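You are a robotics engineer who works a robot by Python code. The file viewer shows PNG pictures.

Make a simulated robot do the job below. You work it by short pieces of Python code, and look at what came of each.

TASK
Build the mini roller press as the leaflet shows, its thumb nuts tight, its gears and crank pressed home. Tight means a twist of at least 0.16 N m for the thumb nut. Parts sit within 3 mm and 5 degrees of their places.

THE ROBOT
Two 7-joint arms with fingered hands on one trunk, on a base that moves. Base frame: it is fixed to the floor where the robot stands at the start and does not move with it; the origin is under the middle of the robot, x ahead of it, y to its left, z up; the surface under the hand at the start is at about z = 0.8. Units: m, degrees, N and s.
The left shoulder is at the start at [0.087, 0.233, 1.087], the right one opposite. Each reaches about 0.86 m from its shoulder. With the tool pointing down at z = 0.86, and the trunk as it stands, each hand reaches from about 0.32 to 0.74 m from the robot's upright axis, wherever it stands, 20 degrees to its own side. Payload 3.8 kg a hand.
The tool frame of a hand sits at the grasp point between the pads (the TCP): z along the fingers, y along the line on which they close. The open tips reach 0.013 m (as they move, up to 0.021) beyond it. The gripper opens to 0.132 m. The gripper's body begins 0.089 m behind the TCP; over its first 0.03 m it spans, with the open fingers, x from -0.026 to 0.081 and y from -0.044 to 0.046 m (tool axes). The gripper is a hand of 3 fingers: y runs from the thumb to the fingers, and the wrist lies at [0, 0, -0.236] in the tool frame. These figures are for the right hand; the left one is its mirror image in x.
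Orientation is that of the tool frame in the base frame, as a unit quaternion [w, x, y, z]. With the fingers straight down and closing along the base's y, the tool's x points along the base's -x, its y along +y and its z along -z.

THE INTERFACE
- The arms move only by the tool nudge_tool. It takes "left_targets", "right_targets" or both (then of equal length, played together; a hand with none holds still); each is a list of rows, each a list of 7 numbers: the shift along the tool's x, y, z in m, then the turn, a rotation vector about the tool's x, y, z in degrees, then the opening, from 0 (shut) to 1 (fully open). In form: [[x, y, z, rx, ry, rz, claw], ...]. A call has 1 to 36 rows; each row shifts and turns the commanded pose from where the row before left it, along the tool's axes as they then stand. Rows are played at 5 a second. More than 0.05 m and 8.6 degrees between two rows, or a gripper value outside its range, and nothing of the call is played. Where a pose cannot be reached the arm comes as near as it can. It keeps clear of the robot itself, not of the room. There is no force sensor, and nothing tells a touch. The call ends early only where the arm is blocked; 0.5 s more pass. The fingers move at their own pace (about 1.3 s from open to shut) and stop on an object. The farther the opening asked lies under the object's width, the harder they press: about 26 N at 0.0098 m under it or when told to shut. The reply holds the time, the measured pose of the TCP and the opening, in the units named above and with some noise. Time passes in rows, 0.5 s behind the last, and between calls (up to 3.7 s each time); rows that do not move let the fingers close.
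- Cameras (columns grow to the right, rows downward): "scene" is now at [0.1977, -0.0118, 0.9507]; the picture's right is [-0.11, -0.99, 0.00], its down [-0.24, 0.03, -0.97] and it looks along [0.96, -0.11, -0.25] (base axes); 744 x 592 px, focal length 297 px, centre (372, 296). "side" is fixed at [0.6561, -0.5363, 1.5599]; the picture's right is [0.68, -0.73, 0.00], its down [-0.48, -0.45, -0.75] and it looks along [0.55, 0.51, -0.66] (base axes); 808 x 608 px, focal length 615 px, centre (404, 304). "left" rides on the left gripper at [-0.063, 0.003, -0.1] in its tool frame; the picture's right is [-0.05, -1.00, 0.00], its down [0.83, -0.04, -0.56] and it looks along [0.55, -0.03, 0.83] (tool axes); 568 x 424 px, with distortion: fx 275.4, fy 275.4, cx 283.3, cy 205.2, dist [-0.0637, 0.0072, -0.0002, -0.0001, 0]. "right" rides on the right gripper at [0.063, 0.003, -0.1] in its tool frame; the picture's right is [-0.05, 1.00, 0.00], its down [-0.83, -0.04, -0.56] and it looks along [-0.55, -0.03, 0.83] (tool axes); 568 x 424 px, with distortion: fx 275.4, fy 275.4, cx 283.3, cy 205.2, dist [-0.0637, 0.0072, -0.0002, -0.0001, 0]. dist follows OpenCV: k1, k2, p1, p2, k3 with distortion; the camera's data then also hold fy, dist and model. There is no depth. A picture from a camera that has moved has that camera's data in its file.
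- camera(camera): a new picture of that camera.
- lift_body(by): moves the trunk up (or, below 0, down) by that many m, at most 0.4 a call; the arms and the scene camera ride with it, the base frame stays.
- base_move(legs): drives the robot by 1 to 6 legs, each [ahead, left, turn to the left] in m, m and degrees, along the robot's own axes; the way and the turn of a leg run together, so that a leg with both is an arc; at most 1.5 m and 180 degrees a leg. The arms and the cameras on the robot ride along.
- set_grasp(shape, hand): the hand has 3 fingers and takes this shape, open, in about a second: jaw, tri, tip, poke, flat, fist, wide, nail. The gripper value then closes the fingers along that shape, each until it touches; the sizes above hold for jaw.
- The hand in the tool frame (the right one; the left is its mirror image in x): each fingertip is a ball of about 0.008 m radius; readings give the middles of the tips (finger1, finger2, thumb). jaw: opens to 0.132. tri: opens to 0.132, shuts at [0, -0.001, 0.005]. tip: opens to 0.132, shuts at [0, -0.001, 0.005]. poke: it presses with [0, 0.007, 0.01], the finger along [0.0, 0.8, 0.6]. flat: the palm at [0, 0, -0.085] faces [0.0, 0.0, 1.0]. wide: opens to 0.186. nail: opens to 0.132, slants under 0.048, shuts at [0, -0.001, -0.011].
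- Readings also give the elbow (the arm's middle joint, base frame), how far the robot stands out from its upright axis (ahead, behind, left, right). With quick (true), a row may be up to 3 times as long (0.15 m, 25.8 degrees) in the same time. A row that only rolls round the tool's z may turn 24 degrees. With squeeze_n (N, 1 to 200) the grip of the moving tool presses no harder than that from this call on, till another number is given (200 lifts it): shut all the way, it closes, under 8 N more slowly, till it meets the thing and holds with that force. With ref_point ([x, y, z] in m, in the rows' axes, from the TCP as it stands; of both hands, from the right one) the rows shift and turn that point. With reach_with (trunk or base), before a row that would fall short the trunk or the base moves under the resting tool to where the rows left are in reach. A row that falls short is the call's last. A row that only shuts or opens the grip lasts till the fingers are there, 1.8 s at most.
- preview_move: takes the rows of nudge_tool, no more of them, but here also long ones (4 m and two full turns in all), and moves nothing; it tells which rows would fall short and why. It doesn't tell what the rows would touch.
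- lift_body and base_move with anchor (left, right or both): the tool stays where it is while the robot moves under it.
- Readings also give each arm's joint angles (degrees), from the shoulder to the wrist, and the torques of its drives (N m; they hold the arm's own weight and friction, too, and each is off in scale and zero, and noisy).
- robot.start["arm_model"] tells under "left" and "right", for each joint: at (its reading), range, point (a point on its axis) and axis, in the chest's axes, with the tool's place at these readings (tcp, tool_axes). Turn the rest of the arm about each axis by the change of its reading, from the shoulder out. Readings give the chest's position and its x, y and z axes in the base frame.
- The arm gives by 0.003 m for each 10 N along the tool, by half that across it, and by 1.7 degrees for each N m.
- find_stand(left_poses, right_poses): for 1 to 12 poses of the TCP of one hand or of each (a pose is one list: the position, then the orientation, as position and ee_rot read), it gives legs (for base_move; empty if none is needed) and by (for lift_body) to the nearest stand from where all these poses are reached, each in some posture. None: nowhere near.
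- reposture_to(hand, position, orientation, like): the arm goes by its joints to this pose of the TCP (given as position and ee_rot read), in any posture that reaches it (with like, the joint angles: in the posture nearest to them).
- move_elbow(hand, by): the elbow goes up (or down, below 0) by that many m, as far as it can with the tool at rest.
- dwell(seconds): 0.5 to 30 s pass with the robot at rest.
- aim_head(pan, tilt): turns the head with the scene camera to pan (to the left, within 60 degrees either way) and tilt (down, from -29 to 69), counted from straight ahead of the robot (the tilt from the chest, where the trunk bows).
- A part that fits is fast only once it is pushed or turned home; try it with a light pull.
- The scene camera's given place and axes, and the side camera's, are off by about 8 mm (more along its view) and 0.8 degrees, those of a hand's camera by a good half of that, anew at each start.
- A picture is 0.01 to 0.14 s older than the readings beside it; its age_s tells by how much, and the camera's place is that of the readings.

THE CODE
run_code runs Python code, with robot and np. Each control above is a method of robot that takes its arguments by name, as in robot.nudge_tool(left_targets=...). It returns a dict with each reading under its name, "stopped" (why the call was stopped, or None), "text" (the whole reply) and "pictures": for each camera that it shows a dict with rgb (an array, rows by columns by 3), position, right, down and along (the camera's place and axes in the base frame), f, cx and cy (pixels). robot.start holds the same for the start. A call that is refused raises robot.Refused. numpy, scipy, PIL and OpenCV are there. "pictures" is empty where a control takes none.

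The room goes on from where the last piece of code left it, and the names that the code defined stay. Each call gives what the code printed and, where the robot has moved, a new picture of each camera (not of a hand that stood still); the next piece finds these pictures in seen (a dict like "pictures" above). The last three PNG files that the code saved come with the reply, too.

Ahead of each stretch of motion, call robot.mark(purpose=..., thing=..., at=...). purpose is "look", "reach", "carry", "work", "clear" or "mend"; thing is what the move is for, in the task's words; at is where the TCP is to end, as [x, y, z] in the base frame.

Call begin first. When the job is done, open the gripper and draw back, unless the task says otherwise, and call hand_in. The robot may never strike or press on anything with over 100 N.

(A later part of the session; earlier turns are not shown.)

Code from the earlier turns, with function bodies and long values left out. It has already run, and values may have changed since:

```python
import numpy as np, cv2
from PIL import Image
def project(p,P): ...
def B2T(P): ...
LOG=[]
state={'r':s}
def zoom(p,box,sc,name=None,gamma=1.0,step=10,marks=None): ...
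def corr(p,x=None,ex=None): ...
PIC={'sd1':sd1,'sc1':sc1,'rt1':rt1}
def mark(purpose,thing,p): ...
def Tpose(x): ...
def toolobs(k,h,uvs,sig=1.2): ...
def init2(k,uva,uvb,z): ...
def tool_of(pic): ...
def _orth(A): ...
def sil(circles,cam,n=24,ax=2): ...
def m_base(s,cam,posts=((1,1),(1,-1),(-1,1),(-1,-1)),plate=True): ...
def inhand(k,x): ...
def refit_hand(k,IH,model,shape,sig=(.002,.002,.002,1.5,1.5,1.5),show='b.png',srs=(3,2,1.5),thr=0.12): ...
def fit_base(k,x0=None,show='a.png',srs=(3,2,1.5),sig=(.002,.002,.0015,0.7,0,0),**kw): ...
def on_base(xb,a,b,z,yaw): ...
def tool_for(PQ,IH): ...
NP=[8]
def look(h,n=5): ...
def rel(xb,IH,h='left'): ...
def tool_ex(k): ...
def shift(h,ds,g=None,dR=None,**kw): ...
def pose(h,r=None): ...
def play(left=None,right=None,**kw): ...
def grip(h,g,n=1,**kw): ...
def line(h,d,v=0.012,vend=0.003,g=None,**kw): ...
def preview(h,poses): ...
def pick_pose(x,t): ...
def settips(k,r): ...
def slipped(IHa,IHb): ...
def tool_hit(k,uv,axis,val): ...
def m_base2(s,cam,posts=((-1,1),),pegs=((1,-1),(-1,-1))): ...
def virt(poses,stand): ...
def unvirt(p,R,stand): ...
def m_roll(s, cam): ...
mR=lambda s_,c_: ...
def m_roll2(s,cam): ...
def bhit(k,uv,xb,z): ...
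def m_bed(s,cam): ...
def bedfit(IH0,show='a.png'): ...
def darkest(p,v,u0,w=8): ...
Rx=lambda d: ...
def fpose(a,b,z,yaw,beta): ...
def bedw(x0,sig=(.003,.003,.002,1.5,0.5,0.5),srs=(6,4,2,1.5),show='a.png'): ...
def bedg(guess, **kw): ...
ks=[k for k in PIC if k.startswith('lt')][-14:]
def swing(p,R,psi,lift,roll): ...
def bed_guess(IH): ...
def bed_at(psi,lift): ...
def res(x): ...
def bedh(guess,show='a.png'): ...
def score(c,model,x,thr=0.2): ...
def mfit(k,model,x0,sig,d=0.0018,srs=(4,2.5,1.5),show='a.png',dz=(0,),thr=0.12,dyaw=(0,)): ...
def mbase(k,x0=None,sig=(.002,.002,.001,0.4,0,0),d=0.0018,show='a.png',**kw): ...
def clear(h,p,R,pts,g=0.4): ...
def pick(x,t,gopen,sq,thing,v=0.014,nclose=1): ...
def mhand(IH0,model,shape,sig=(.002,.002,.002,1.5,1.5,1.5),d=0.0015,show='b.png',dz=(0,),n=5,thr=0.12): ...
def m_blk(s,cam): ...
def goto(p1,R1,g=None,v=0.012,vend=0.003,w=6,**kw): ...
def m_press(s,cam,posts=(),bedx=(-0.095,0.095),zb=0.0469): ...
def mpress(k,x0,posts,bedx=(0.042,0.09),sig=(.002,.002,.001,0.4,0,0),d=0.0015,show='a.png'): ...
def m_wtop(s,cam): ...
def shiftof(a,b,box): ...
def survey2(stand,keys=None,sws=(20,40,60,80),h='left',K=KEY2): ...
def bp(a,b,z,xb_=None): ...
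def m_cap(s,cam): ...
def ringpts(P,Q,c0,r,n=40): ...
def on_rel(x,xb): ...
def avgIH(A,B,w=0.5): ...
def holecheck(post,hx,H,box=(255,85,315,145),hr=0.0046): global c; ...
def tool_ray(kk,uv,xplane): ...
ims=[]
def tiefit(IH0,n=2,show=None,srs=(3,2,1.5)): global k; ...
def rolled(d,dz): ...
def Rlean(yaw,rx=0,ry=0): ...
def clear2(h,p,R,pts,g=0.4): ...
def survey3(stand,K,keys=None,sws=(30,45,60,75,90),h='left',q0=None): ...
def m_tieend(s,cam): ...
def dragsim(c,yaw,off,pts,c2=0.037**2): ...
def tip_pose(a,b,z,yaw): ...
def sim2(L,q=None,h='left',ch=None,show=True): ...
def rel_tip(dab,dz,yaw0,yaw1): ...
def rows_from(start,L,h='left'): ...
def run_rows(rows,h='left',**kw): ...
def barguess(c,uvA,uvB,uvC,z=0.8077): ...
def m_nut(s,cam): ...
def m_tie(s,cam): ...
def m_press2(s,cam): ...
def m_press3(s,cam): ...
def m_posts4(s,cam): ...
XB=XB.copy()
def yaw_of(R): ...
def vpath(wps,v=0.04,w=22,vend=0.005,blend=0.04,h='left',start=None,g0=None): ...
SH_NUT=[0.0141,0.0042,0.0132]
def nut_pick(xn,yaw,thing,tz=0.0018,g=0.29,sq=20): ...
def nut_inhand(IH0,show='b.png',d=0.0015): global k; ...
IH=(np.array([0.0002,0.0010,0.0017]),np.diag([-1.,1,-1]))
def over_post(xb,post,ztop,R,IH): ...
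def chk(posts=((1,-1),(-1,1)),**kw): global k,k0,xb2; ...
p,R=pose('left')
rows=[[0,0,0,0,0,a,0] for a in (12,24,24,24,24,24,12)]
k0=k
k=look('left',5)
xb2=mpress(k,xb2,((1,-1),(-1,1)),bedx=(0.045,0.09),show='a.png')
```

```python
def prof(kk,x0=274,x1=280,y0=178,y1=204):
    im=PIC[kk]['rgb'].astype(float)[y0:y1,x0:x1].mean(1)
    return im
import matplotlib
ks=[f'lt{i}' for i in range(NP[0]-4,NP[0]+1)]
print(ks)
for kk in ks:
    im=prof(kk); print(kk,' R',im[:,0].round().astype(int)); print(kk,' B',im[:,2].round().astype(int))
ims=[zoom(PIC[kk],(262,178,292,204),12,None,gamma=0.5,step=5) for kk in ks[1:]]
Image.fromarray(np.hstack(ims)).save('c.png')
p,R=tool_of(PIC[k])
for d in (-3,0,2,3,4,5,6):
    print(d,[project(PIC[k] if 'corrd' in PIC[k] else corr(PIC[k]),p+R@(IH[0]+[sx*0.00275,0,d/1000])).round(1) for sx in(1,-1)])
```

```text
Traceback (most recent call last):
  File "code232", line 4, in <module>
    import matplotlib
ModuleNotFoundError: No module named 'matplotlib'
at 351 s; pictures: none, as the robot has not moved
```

```python
ks=[f'lt{i}' for i in range(NP[0]-3,NP[0]+1)]
print(ks)
for kk in ks:
    im=prof(kk); print(kk,' R',im[:,0].round().astype(int)); print(kk,' B',im[:,2].round().astype(int))
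ims=[zoom(PIC[kk],(262,178,292,204),12,None,gamma=0.5,step=5) for kk in ks]
Image.fromarray(np.hstack(ims)).save('c.png')
p,R=tool_of(PIC[k])
for d in (-3,0,2,3,4,5,6):
    print(d,[project(corr(PIC[k]),p+R@(IH[0]+[sx*0.00275,0,d/1000])).round(1) for sx in(1,-1)])
print([project(corr(PIC[k]),p+R@(IH[0]+[sx*0.0042,0,0])).round(1) for sx in(1,-1)])
```

```text
['lt155', 'lt156', 'lt157', 'lt158']
lt155  R [86 87 88 87 78 45 20 18 24 28 28 30 30 27 26 26 27 29 31 33 45 74 92 94
 94 94]
lt155  B [ 1  1  2  6 10  1  0  0  0  1  0  0  1  0  0  0  0  0  0  0  0  4  8  3
  1  1]
lt156  R [86 86 87 86 78 46 23 20 19 20 20 22 25 26 25 24 25 25 28 31 44 73 91 92
 93 92]
lt156  B [ 1  1  3  6 11  2  0  2  4  4  3  2  2  1  0  0  0  0  0  0  0  4  8  2
  1  1]
lt157  R [86 87 87 86 80 53 25 21 21 22 21 21 21 22 24 24 25 25 26 29 36 64 93 96
 95 95]
lt157  B [ 1  1  2  5 11  4  0  3  6  5  4  4  3  2  2  0  0  0  0  0  0  1 11  4
  1  1]
lt158  R [80 81 81 81 79 62 29 22 21 22 22 22 22 22 24 34 35 36 37 39 43 60 84 89
 89 89]
lt158  B [0 1 1 2 8 6 0 0 2 3 3 3 3 1 0 3 1 0 0 0 0 0 8 4 1 1]
-3 [array([275.4, 199.6]), array([276. , 189.1])]
0 [array([275.6, 196.1]), array([276.1, 185.7])]
2 [array([275.7, 193.8]), array([276.2, 183.5])]
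3 [array([275.7, 192.7]), array([276.2, 182.4])]
4 [array([275.8, 191.6]), array([276.3, 181.4])]
5 [array([275.8, 190.5]), array([276.3, 180.3])]
6 [array([275.8, 189.5]), array([276.4, 179.3])]
[array([275.4, 198.8]), array([276.3, 182.9])]
at 351 s; pictures: c.png
```

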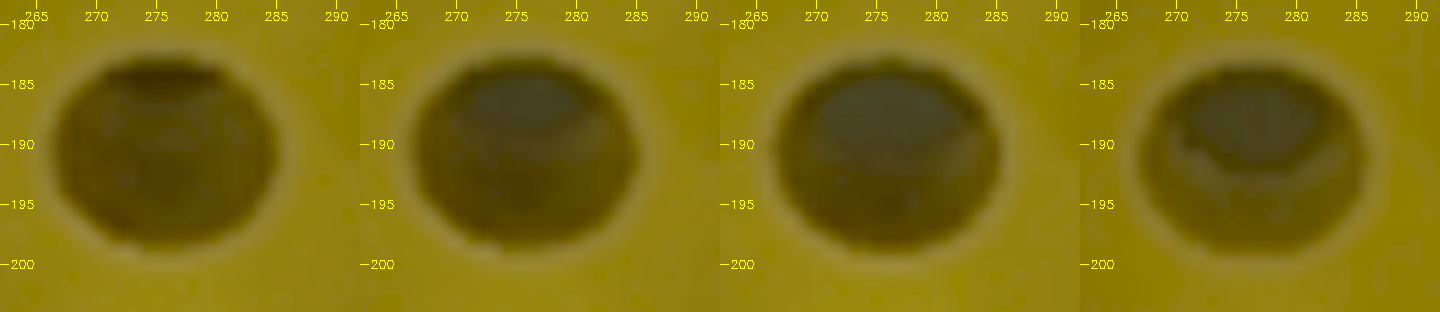

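```python
def turn_rows(tot,dz,g,vmax=24):
    n=int(np.ceil(abs(tot)/vmax))+1
    wts=np.ones(n); wts[0]=wts[-1]=0.5
    wts/=wts.sum()
    return [[0,0,dz*w_,0,0,tot*w_,g] for w_ in wts]
rows=turn_rows(168,0.0018,0); print(np.round(rows,4))
try:
    r=run_rows(rows,ref_point=[0.0003,0.0008,0.0])
except robot.Refused as e:
    print('refused',e)
    r=run_rows(rows,ref_point=[0.0003,0.0008,0.0],quick=True)
k0=k; k=look('left',5)
print('nut shift px',shiftof(PIC[k0],PIC[k],(255,170,297,212)))
ims=[zoom(PIC[kk],(256,172,298,210),12,None,gamma=0.5,step=5) for kk in (k0,k)]
Image.fromarray(np.hstack(ims)).save('c.png')
xb2=mpress(k,XB,((1,-1),),bedx=(-0.09,-0.045),show='a.png'); t,e=rel(xb2,IH)
```

```text
[[ 0.      0.      0.0001  0.      0.     12.      0.    ]
 [ 0.      0.      0.0003  0.      0.     24.      0.    ]
 [ 0.      0.      0.0003  0.      0.     24.      0.    ]
 [ 0.      0.      0.0003  0.      0.     24.      0.    ]
 [ 0.      0.      0.0003  0.      0.     24.      0.    ]
 [ 0.      0.      0.0003  0.      0.     24.      0.    ]
 [ 0.      0.      0.0003  0.      0.     24.      0.    ]
 [ 0.      0.      0.0001  0.      0.     12.      0.    ]]
stopped None
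left t=353.0 TCP [0.4291 0.6371 0.9264] yaw -78.3 tilt 0.2 w 0.0176 q [31.2, 117.4, -60.3, 88.3, -57.3, 58.6, -154.2] sw 44 {'leaf': (0.148, 'upper'), 'back': (0.099, 'fing'), 'far': (0.102, 'elbow')}
   tips [[-0.0113, 0.0151, 0.005], [0.0128, 0.0149, 0.0043], [0.0, -0.0193, 0.0045]] tq [3.27, 11.98, 3.74, -2.59, -0.13, 0.09, -0.04]
nut shift px (0.975, array([-0.453,  0.166]))
fit [0.3763, 0.61, 0.8152, -0.654, 0.0, 0.0, 0.112, 0.058, 0.1044, 0.0143, 0.1325, 0.218] 
  sd [0.0001, 0.0002, 0.0003, 0.2268, 0.0, 0.0, 0.0, 0.0, 0.0, 0.0, 0.0, 0.0] n 47 / 84 med|e| 0.11
part on base mm [ 55.99  28.91 108.31] yaw,pitch,roll [-77.68   0.06  -0.08]
at 353 s; pictures: scene, left, side, c.png, a.png
```

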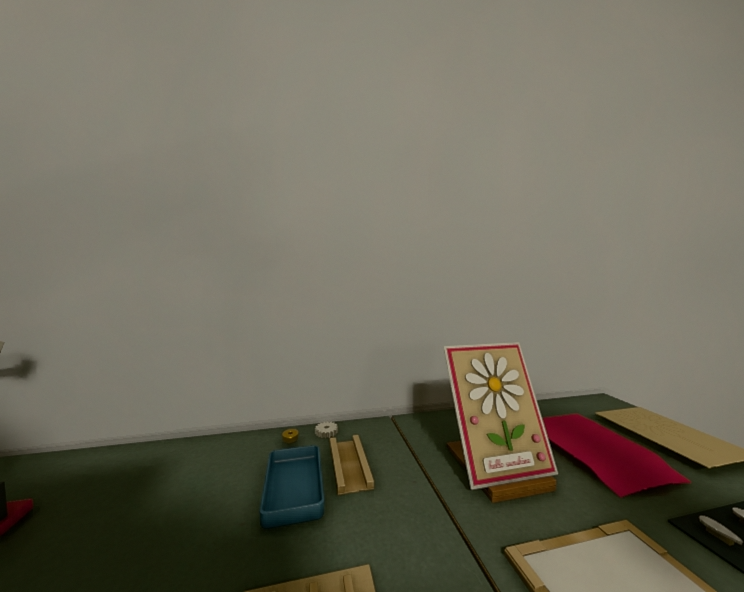

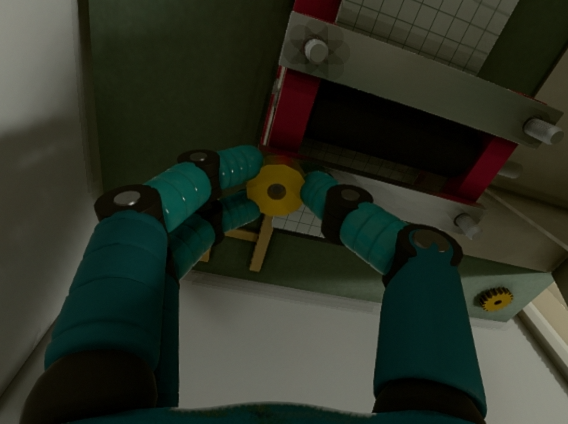

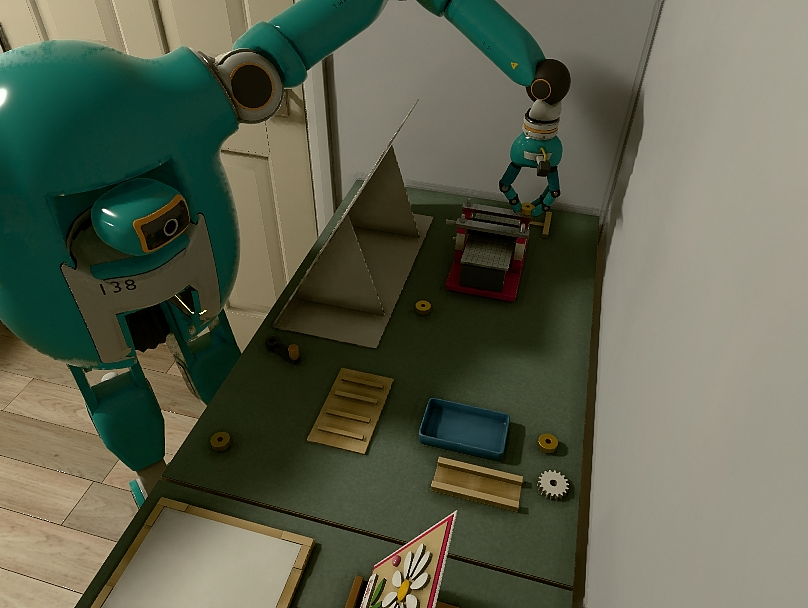

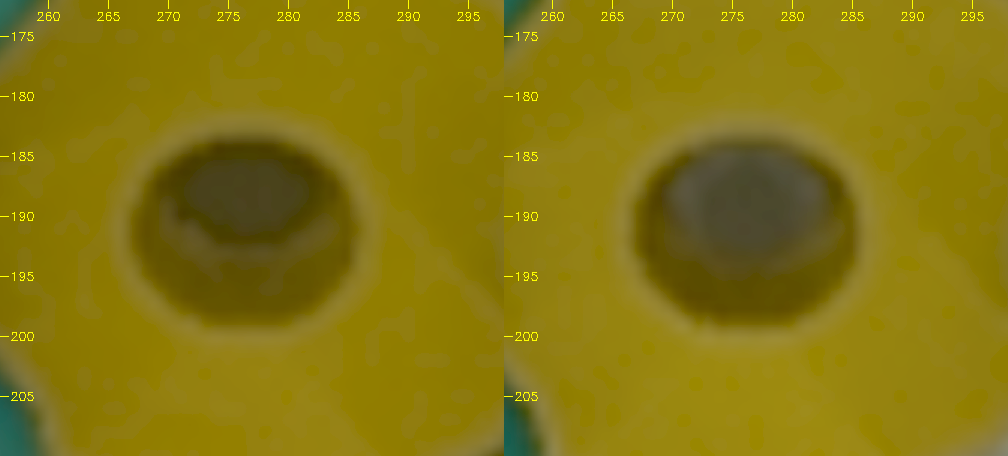

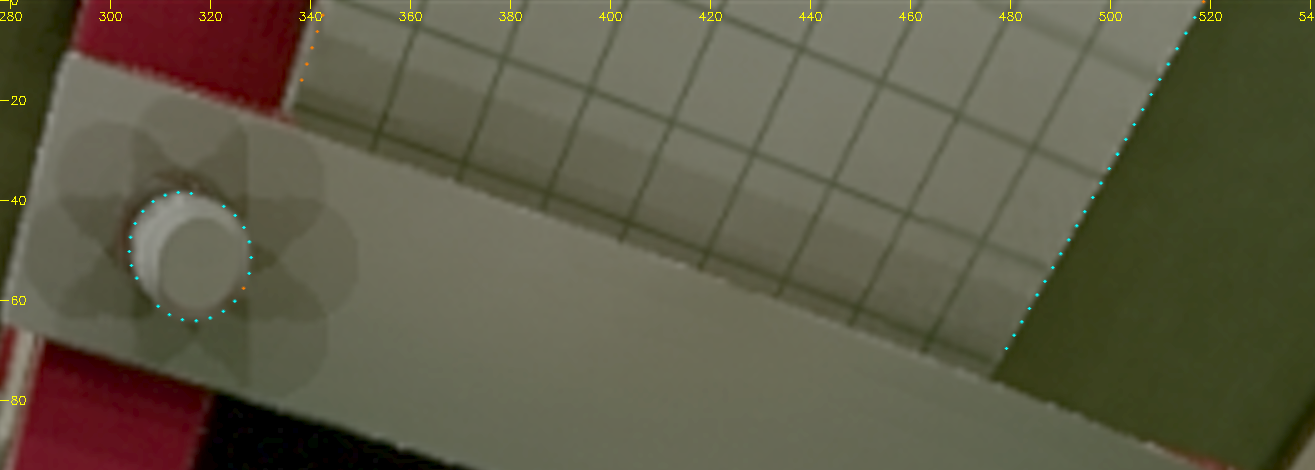

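```python
xb2=mpress(k,XB,((1,-1),(-1,-1),(-1,1)),bedx=(-0.065,-0.045),show='a.png'); t,e=rel(xb2,IH)
for kk in (k0,k):
    im=prof(kk); print(kk,' R',im[:,0].round().astype(int)); print(kk,' B',im[:,2].round().astype(int))
zoom(PIC[k],(264,178,290,204),30,'c.png',gamma=0.5,step=2)
print([ (l if isinstance(l,str) else type(l)) for l in LOG[-3:]])
```

```text
fit [0.3762, 0.6097, 0.8156, -0.3278, 0.0, 0.0, 0.112, 0.058, 0.1044, 0.0143, 0.1325, 0.218] 
  sd [0.0001, 0.0, 0.0001, 0.0326, 0.0, 0.0, 0.0, 0.0, 0.0, 0.0, 0.0, 0.0] n 97 / 132 med|e| 0.17
part on base mm [ 56.26  28.91 107.91] yaw,pitch,roll [-78.     0.06  -0.08]
lt158  R [80 81 81 81 79 62 29 22 21 22 22 22 22 22 24 34 35 36 37 39 43 60 84 89
 89 89]
lt158  B [0 1 1 2 8 6 0 0 2 3 3 3 3 1 0 3 1 0 0 0 0 0 8 4 1 1]
lt159  R [87 87 88 87 85 69 39 30 26 23 23 23 23 24 25 27 32 33 34 35 39 60 90 97
 97 97]
lt159  B [ 1  1  2  4 10 13  5 10 11  9  8  8  8  8  7  4  3  1  0  0  0  0  9  6
  2  1]
[<class 'dict'>, <class 'dict'>, <class 'dict'>]
at 353 s; pictures: a.png, c.png
```

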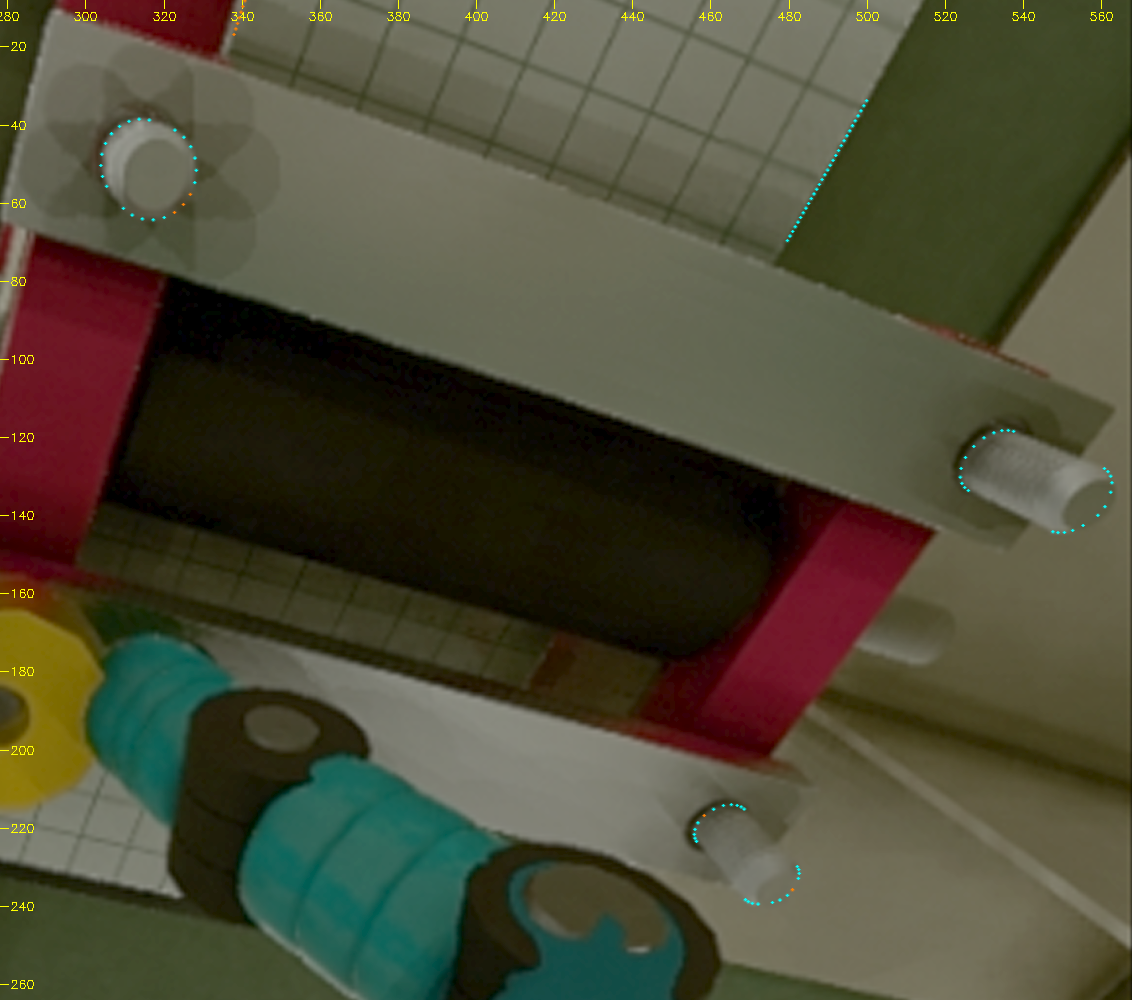

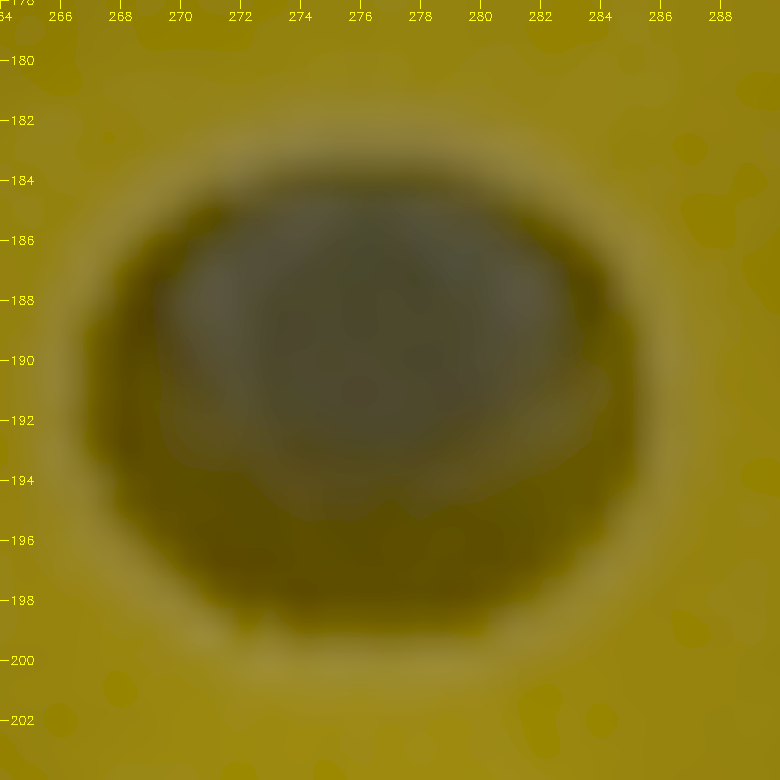

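```python
REF=[0.0003,0.0008,0.0]
def stroke(back,fwd,dzb=0.0,dzf=0.0011,go=0.22,sq=20,lat=(0,0)):
    rows=[[0,0,0,0,0,0,go]]+turn_rows(-back,dzb,go)+[[0,0,0,0,0,0,0]]*2+(turn_rows(fwd,dzf,0) if fwd else [])
    print(len(rows),'rows')
    return run_rows(rows,ref_point=REF,squeeze_n=sq)
def nutview(posts=((1,-1),(-1,-1),(-1,1)),bedx=(-0.065,-0.045)):
    global k,k0,xb2,IH
    k0=k; k=look('left',5)
    ims=[zoom(PIC[kk],(236,146,316,226),7,None,gamma=0.5,step=10) for kk in (k0,k)]
    Image.fromarray(np.hstack(ims)).save('c.png')
    xb2=mpress(k,XB,posts,bedx=bedx,show='a.png')
    x=mfit(k,m_nut,np.r_[bed_guess(IH),SH_NUT],[.002,.002,0.003,15,0.2,0.2,0,0,0],d=0.001,dyaw=(0,-10,10),show=None)
    on_rel(x,xb2); print(inhand(k,x)[0]); rel(xb2,IH)
stroke(316,324,dzb=-0.0015)
nutview()
```

```text
33 rows
stopped None
left t=361.2 TCP [0.4289 0.6374 0.9227] yaw -86.0 tilt 0.5 w 0.0202 q [28.1, 116.7, -58.1, 87.7, -56.8, 58.2, -162.4] sw 44 {'leaf': (0.147, 'upper'), 'back': (0.098, 'fing'), 'far': (0.1, 'elbow')}
   tips [[-0.0115, 0.0163, 0.005], [0.0117, 0.0156, 0.004], [0.0001, -0.017, 0.0027]] tq [4.57, 13.76, 5.17, -4.11, -0.01, 0.04, -0.02]
fit [0.375, 0.6103, 0.8153, -0.3502, 0.0, 0.0, 0.112, 0.058, 0.1044, 0.0143, 0.1325, 0.218] 
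  sd [0.0001, 0.0, 0.0001, 0.0303, 0.0, 0.0, 0.0, 0.0, 0.0, 0.0, 0.0, 0.0] n 87 / 132 med|e| 0.17
fit [0.4312, 0.6392, 0.9218, -94.794, -0.1786, -0.0218, 0.0141, 0.0042, 0.0132] 
  sd [0.0001, 0.0002, 0.0004, 1.5847, 0.1986, 0.2225, 0.0, 0.0, 0.0] n 44 / 68 med|e| 0.22
on base mm [ 56.02  29.21 106.48] [-94.44  -0.18  -0.02]
in hand t [0.2 1.3 0.5] rot [-0.15  0.07  8.74]
[0.00023718 0.0012642  0.00046118]
part on base mm [ 55.76  29.15 105.24] yaw,pitch,roll [-85.7   -0.23  -0.2 ]
at 361 s; pictures: scene, left, side, c.png, a.png
```

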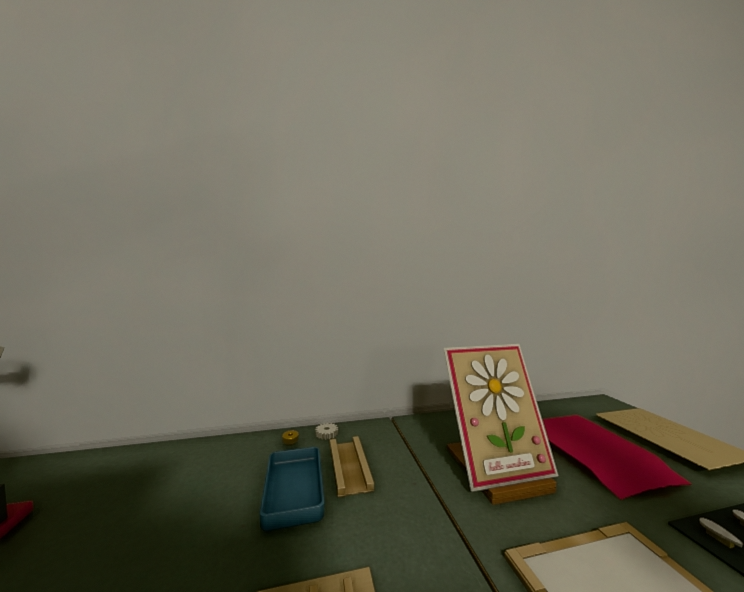

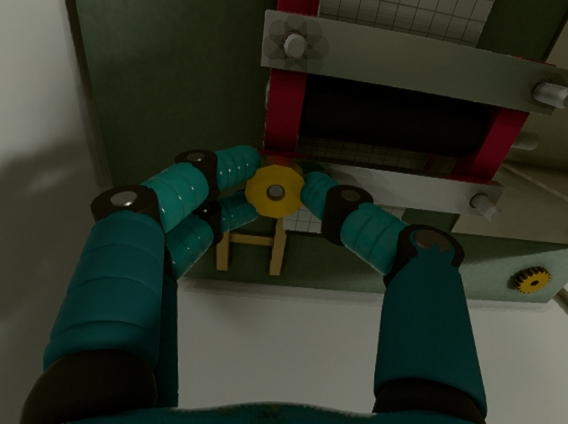

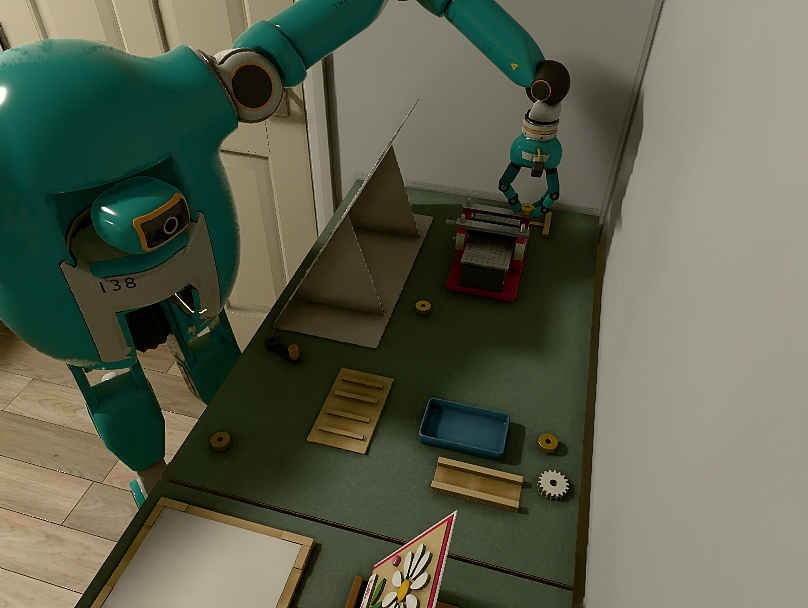

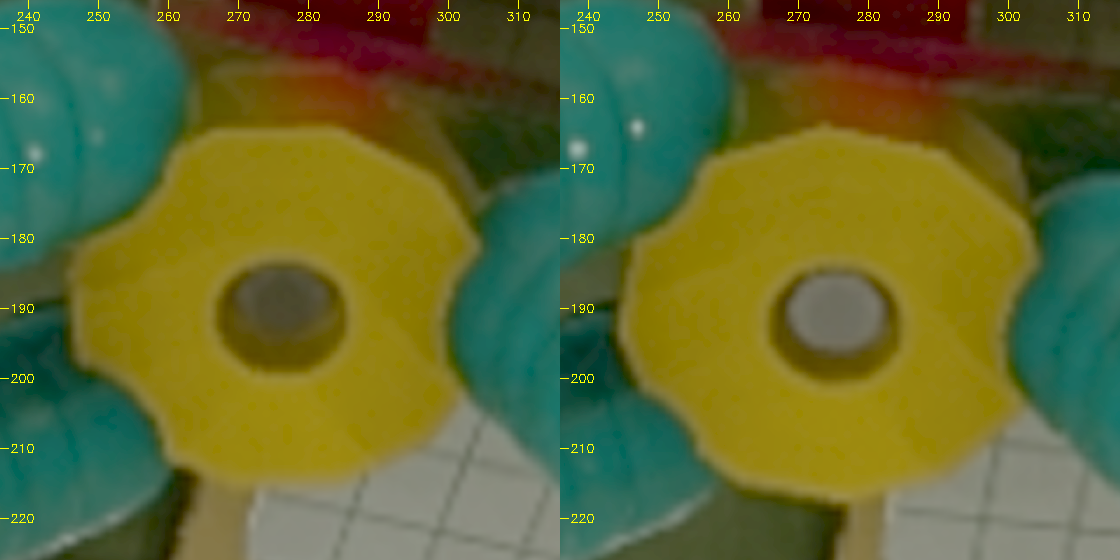

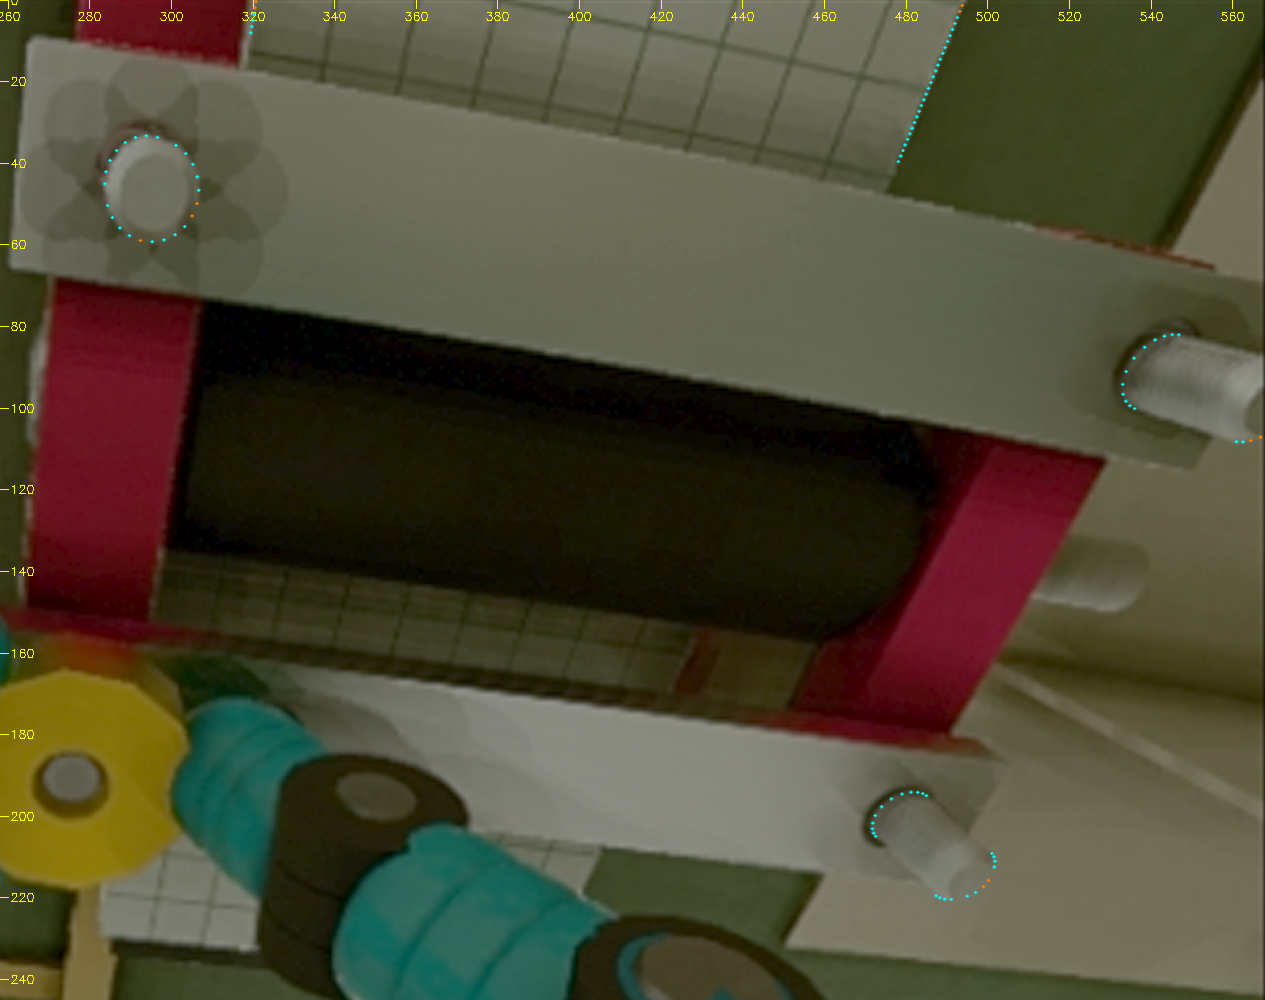

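```python
def tipdepth(kk):
    # fit hole circle and post tip circle
    pass
stroke(324,324,dzb=-0.0005,dzf=0.0016)
nutview()
```

```text
33 rows
stopped None
left t=369.6 TCP [0.4287 0.6391 0.9232] yaw -86.2 tilt 0.3 w 0.0196 q [25.7, 116.8, -56.0, 87.6, -56.3, 57.8, -162.6] sw 45 {'leaf': (0.147, 'upper'), 'back': (0.098, 'fing'), 'far': (0.101, 'elbow')}
   tips [[-0.0116, 0.0148, 0.0045], [0.0118, 0.0153, 0.0041], [-0.0002, -0.0185, 0.0028]] tq [3.98, 14.16, 4.74, -3.45, 0.02, -0.2, -0.06]
fit [0.3737, 0.6096, 0.8149, -0.1601, 0.0, 0.0, 0.112, 0.058, 0.1044, 0.0143, 0.1325, 0.218] 
  sd [0.0001, 0.0, 0.0001, 0.0312, 0.0, 0.0, 0.0, 0.0, 0.0, 0.0, 0.0, 0.0] n 88 / 132 med|e| 0.18
fit [0.4299, 0.6385, 0.9206, -83.928, -0.2291, 0.0098, 0.0141, 0.0042, 0.0132] 
  sd [0.0001, 0.0002, 0.0004, 1.3684, 0.1959, 0.2323, 0.0, 0.0, 0.0] n 46 / 68 med|e| 0.18
on base mm [ 56.11  29.02 105.74] [-83.77  -0.23   0.01]
in hand t [0.3 0.5 0.7] rot [-0.19 -0.05 -2.17]
[0.00030122 0.0004746  0.00067055]
part on base mm [ 56.64  28.95 104.71] yaw,pitch,roll [-85.94  -0.18  -0.18]
at 370 s; pictures: scene, side, c.png, a.png
```

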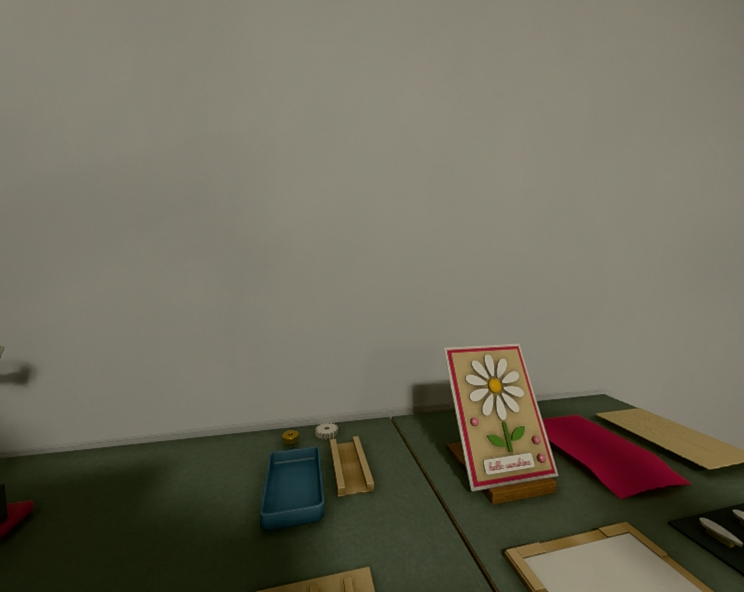

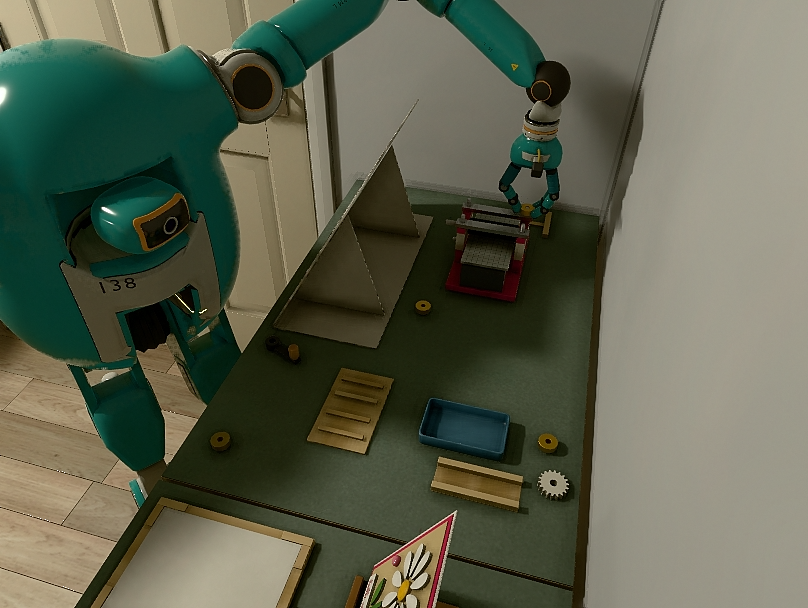

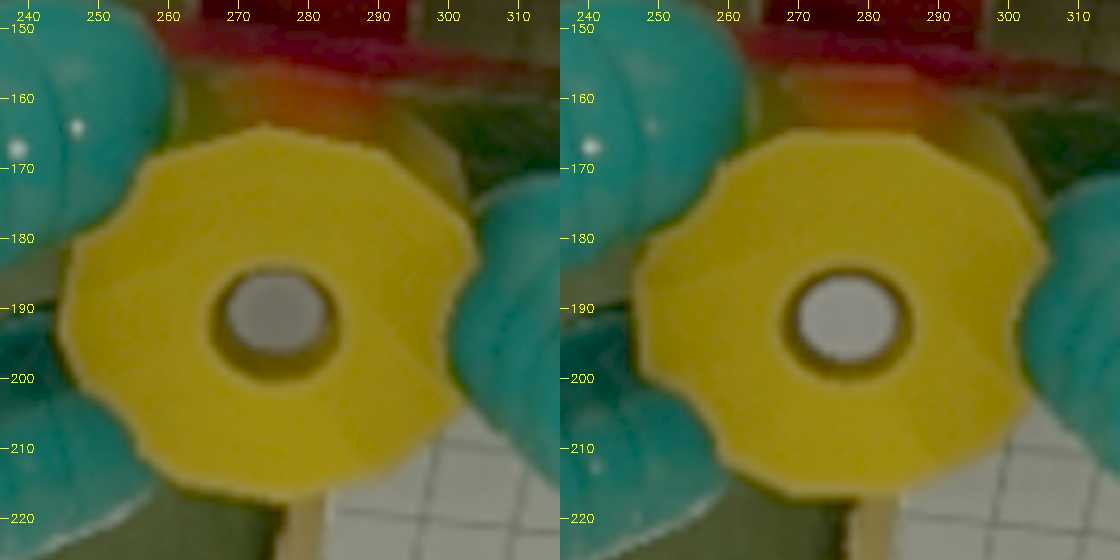

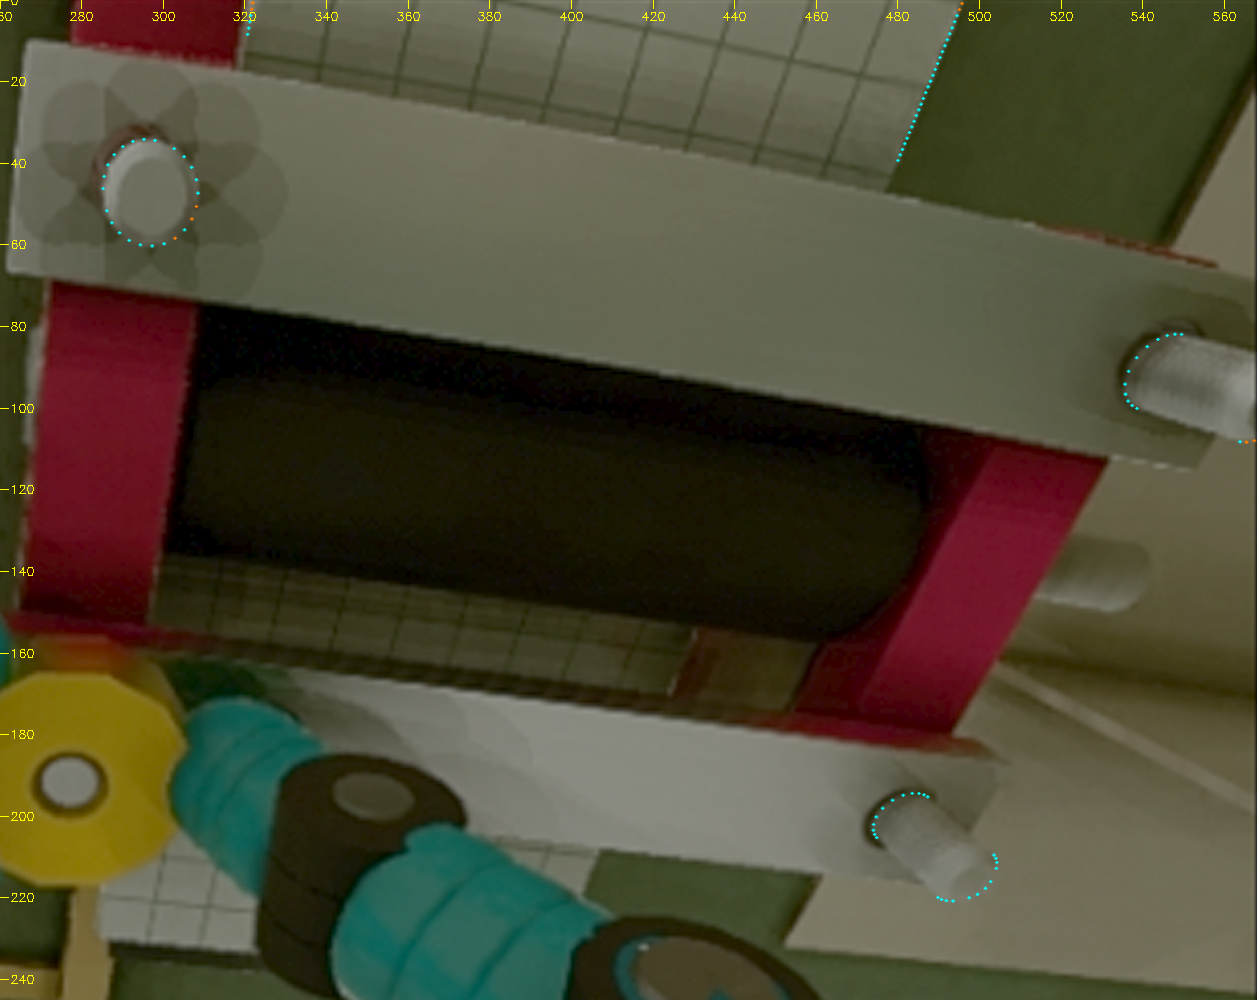

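```python
def tipdepth(kk,IH0=None,pr=True):
    p,R=tool_of(PIC[kk]); IH0=IH0 or IH
    x0=np.r_[B2T(p+R@IH0[0]),yaw_of(R),0,0]
    x=mfit(kk,m_nut,np.r_[x0,SH_NUT],[.002,.002,0.0005,15,0.2,0.2,0,0,0],d=0.001,dyaw=(0,-10,10),show=None)
    P,Q=Tpose(x); c=corr(PIC[kk]); u=project(c,P); u1=project(c,P+[0,0,0.001])-u
    im=PIC[kk]['rgb'].astype(float); yy,xx=np.mgrid[:im.shape[0],:im.shape[1]]
    m=((xx-u[0])/10.5)**2+((yy-u[1]-1)/12)**2<1
    B=im[...,2]; top=np.percentile(B[m],90); w=np.clip((B-0.25*top)/(0.5*top),0,1)*m
    ct=np.array([(w*xx).sum(),(w*yy).sum()])/w.sum()
    h=(ct-u)@u1/(u1@u1)
    if pr: print(kk,'hole',u.round(2),'tip',ct.round(2),'area',w.sum().round(),'tip above nut top mm %.2f'%h)
    return h
for kk in ('lt159','lt160','lt161'): tipdepth(kk)
```

```text
fit [0.4323, 0.6387, 0.9229, -74.7256, -0.2259, 0.1396, 0.0141, 0.0042, 0.0132] 
  sd [0.0001, 0.0002, 0.0003, 1.3791, 0.2212, 0.2108, 0.0, 0.0, 0.0] n 44 / 68 med|e| 0.17
lt159 hole [276.16 191.23] tip [276.24 189.41] area 171.0 tip above nut top mm -1.61
fit [0.4312, 0.6393, 0.9215, -94.8295, 0.0897, 0.15, 0.0141, 0.0042, 0.0132] 
  sd [0.0001, 0.0002, 0.0003, 1.5387, 0.1952, 0.2165, 0.0, 0.0, 0.0] n 44 / 68 med|e| 0.22
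lt160 hole [275.18 192.41] tip [275.38 190.44] area 118.0 tip above nut top mm -1.72
fit [0.4299, 0.6386, 0.9205, -83.666, -0.0261, 0.1598, 0.0141, 0.0042, 0.0132] 
  sd [0.0001, 0.0002, 0.0003, 1.2628, 0.1917, 0.2185, 0.0, 0.0, 0.0] n 46 / 68 med|e| 0.17
lt161 hole [276.96 192.4 ] tip [276.99 191.46] area 118.0 tip above nut top mm -0.82
at 370 s; pictures: none, as the robot has not moved
```

```python
import io,contextlib
def quiet(f,*a,**kw):
    with contextlib.redirect_stdout(io.StringIO()): return f(*a,**kw)
def tq7(n=6):
    return np.array([robot.camera(camera='side')['left_joint torques'] for _ in range(n)])
try: print(tq7().T)
except Exception as e: print('err',e, robot.camera(camera='side').keys())
for i in range(2):
    stroke(324,324,dzb=-0.0003,dzf=0.0011)
    k=look('left',5); h=quiet(tipdepth,k); print('tip above nut',h)
    if abs(state['r']['left_joint torques'][6])>0.14: break
nutview()
```

```text
err 'left_joint torques' dict_keys(['stopped', 'text', 'taken', 'pictures'])
33 rows
stopped None
left t=378.0 TCP [0.4284 0.6377 0.9208] yaw -86.2 tilt 0.4 w 0.0171 q [26.1, 116.8, -56.5, 87.5, -56.3, 57.9, -162.6] sw 45 {'leaf': (0.147, 'upper'), 'back': (0.099, 'fing'), 'far': (0.101, 'elbow')}
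   tips [[-0.0121, 0.0158, 0.0051], [0.0119, 0.0166, 0.0051], [0.0007, -0.0179, 0.0041]] tq [5.0, 13.66, 5.82, -4.53, -0.21, -0.61, -0.08]
tip above nut 0.4746818410256845
33 rows
stopped None
left t=386.7 TCP [0.4292 0.636  0.9212] yaw -86.1 tilt 0.3 w 0.0125 q [22.8, 116.5, -53.5, 87.5, -56.3, 57.5, -162.2] sw 45 {'leaf': (0.148, 'upper'), 'back': (0.099, 'fing'), 'far': (0.102, 'elbow')}
   tips [[-0.0121, 0.0209, 0.0076], [0.0119, -0.0068, -0.0037], [-0.0001, -0.0117, 0.0017]] tq [3.09, 13.77, 3.3, -5.24, -1.08, -0.06, -0.1]
tip above nut 0.4044608762626377
fit [0.3787, 0.608, 0.8189, -1.0819, 0.0, 0.0, 0.112, 0.058, 0.1044, 0.0143, 0.1325, 0.218] 
  sd [0.0001, 0.0001, 0.0001, 0.0564, 0.0, 0.0, 0.0, 0.0, 0.0, 0.0, 0.0, 0.0] n 68 / 132 med|e| 0.43
fit [0.4342, 0.6337, 0.9207, -91.1923, -0.2149, -0.1413, 0.0141, 0.0042, 0.0132] 
  sd [0.0001, 0.0003, 0.0006, 1.8744, 0.1997, 0.2084, 0.0, 0.0, 0.0] n 39 / 68 med|e| 0.43
on base mm [ 55.    26.79 101.78] [-90.11  -0.21  -0.14]
in hand t [-2.5  2.8  1.3] rot [ 0.12 -0.04  5.12]
[-0.00248421  0.00275054  0.00130462]
part on base mm [ 53.02  29.31 101.38] yaw,pitch,roll [-84.99  -0.16  -0.04]
at 387 s; pictures: scene, left, side, c.png, a.png
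```

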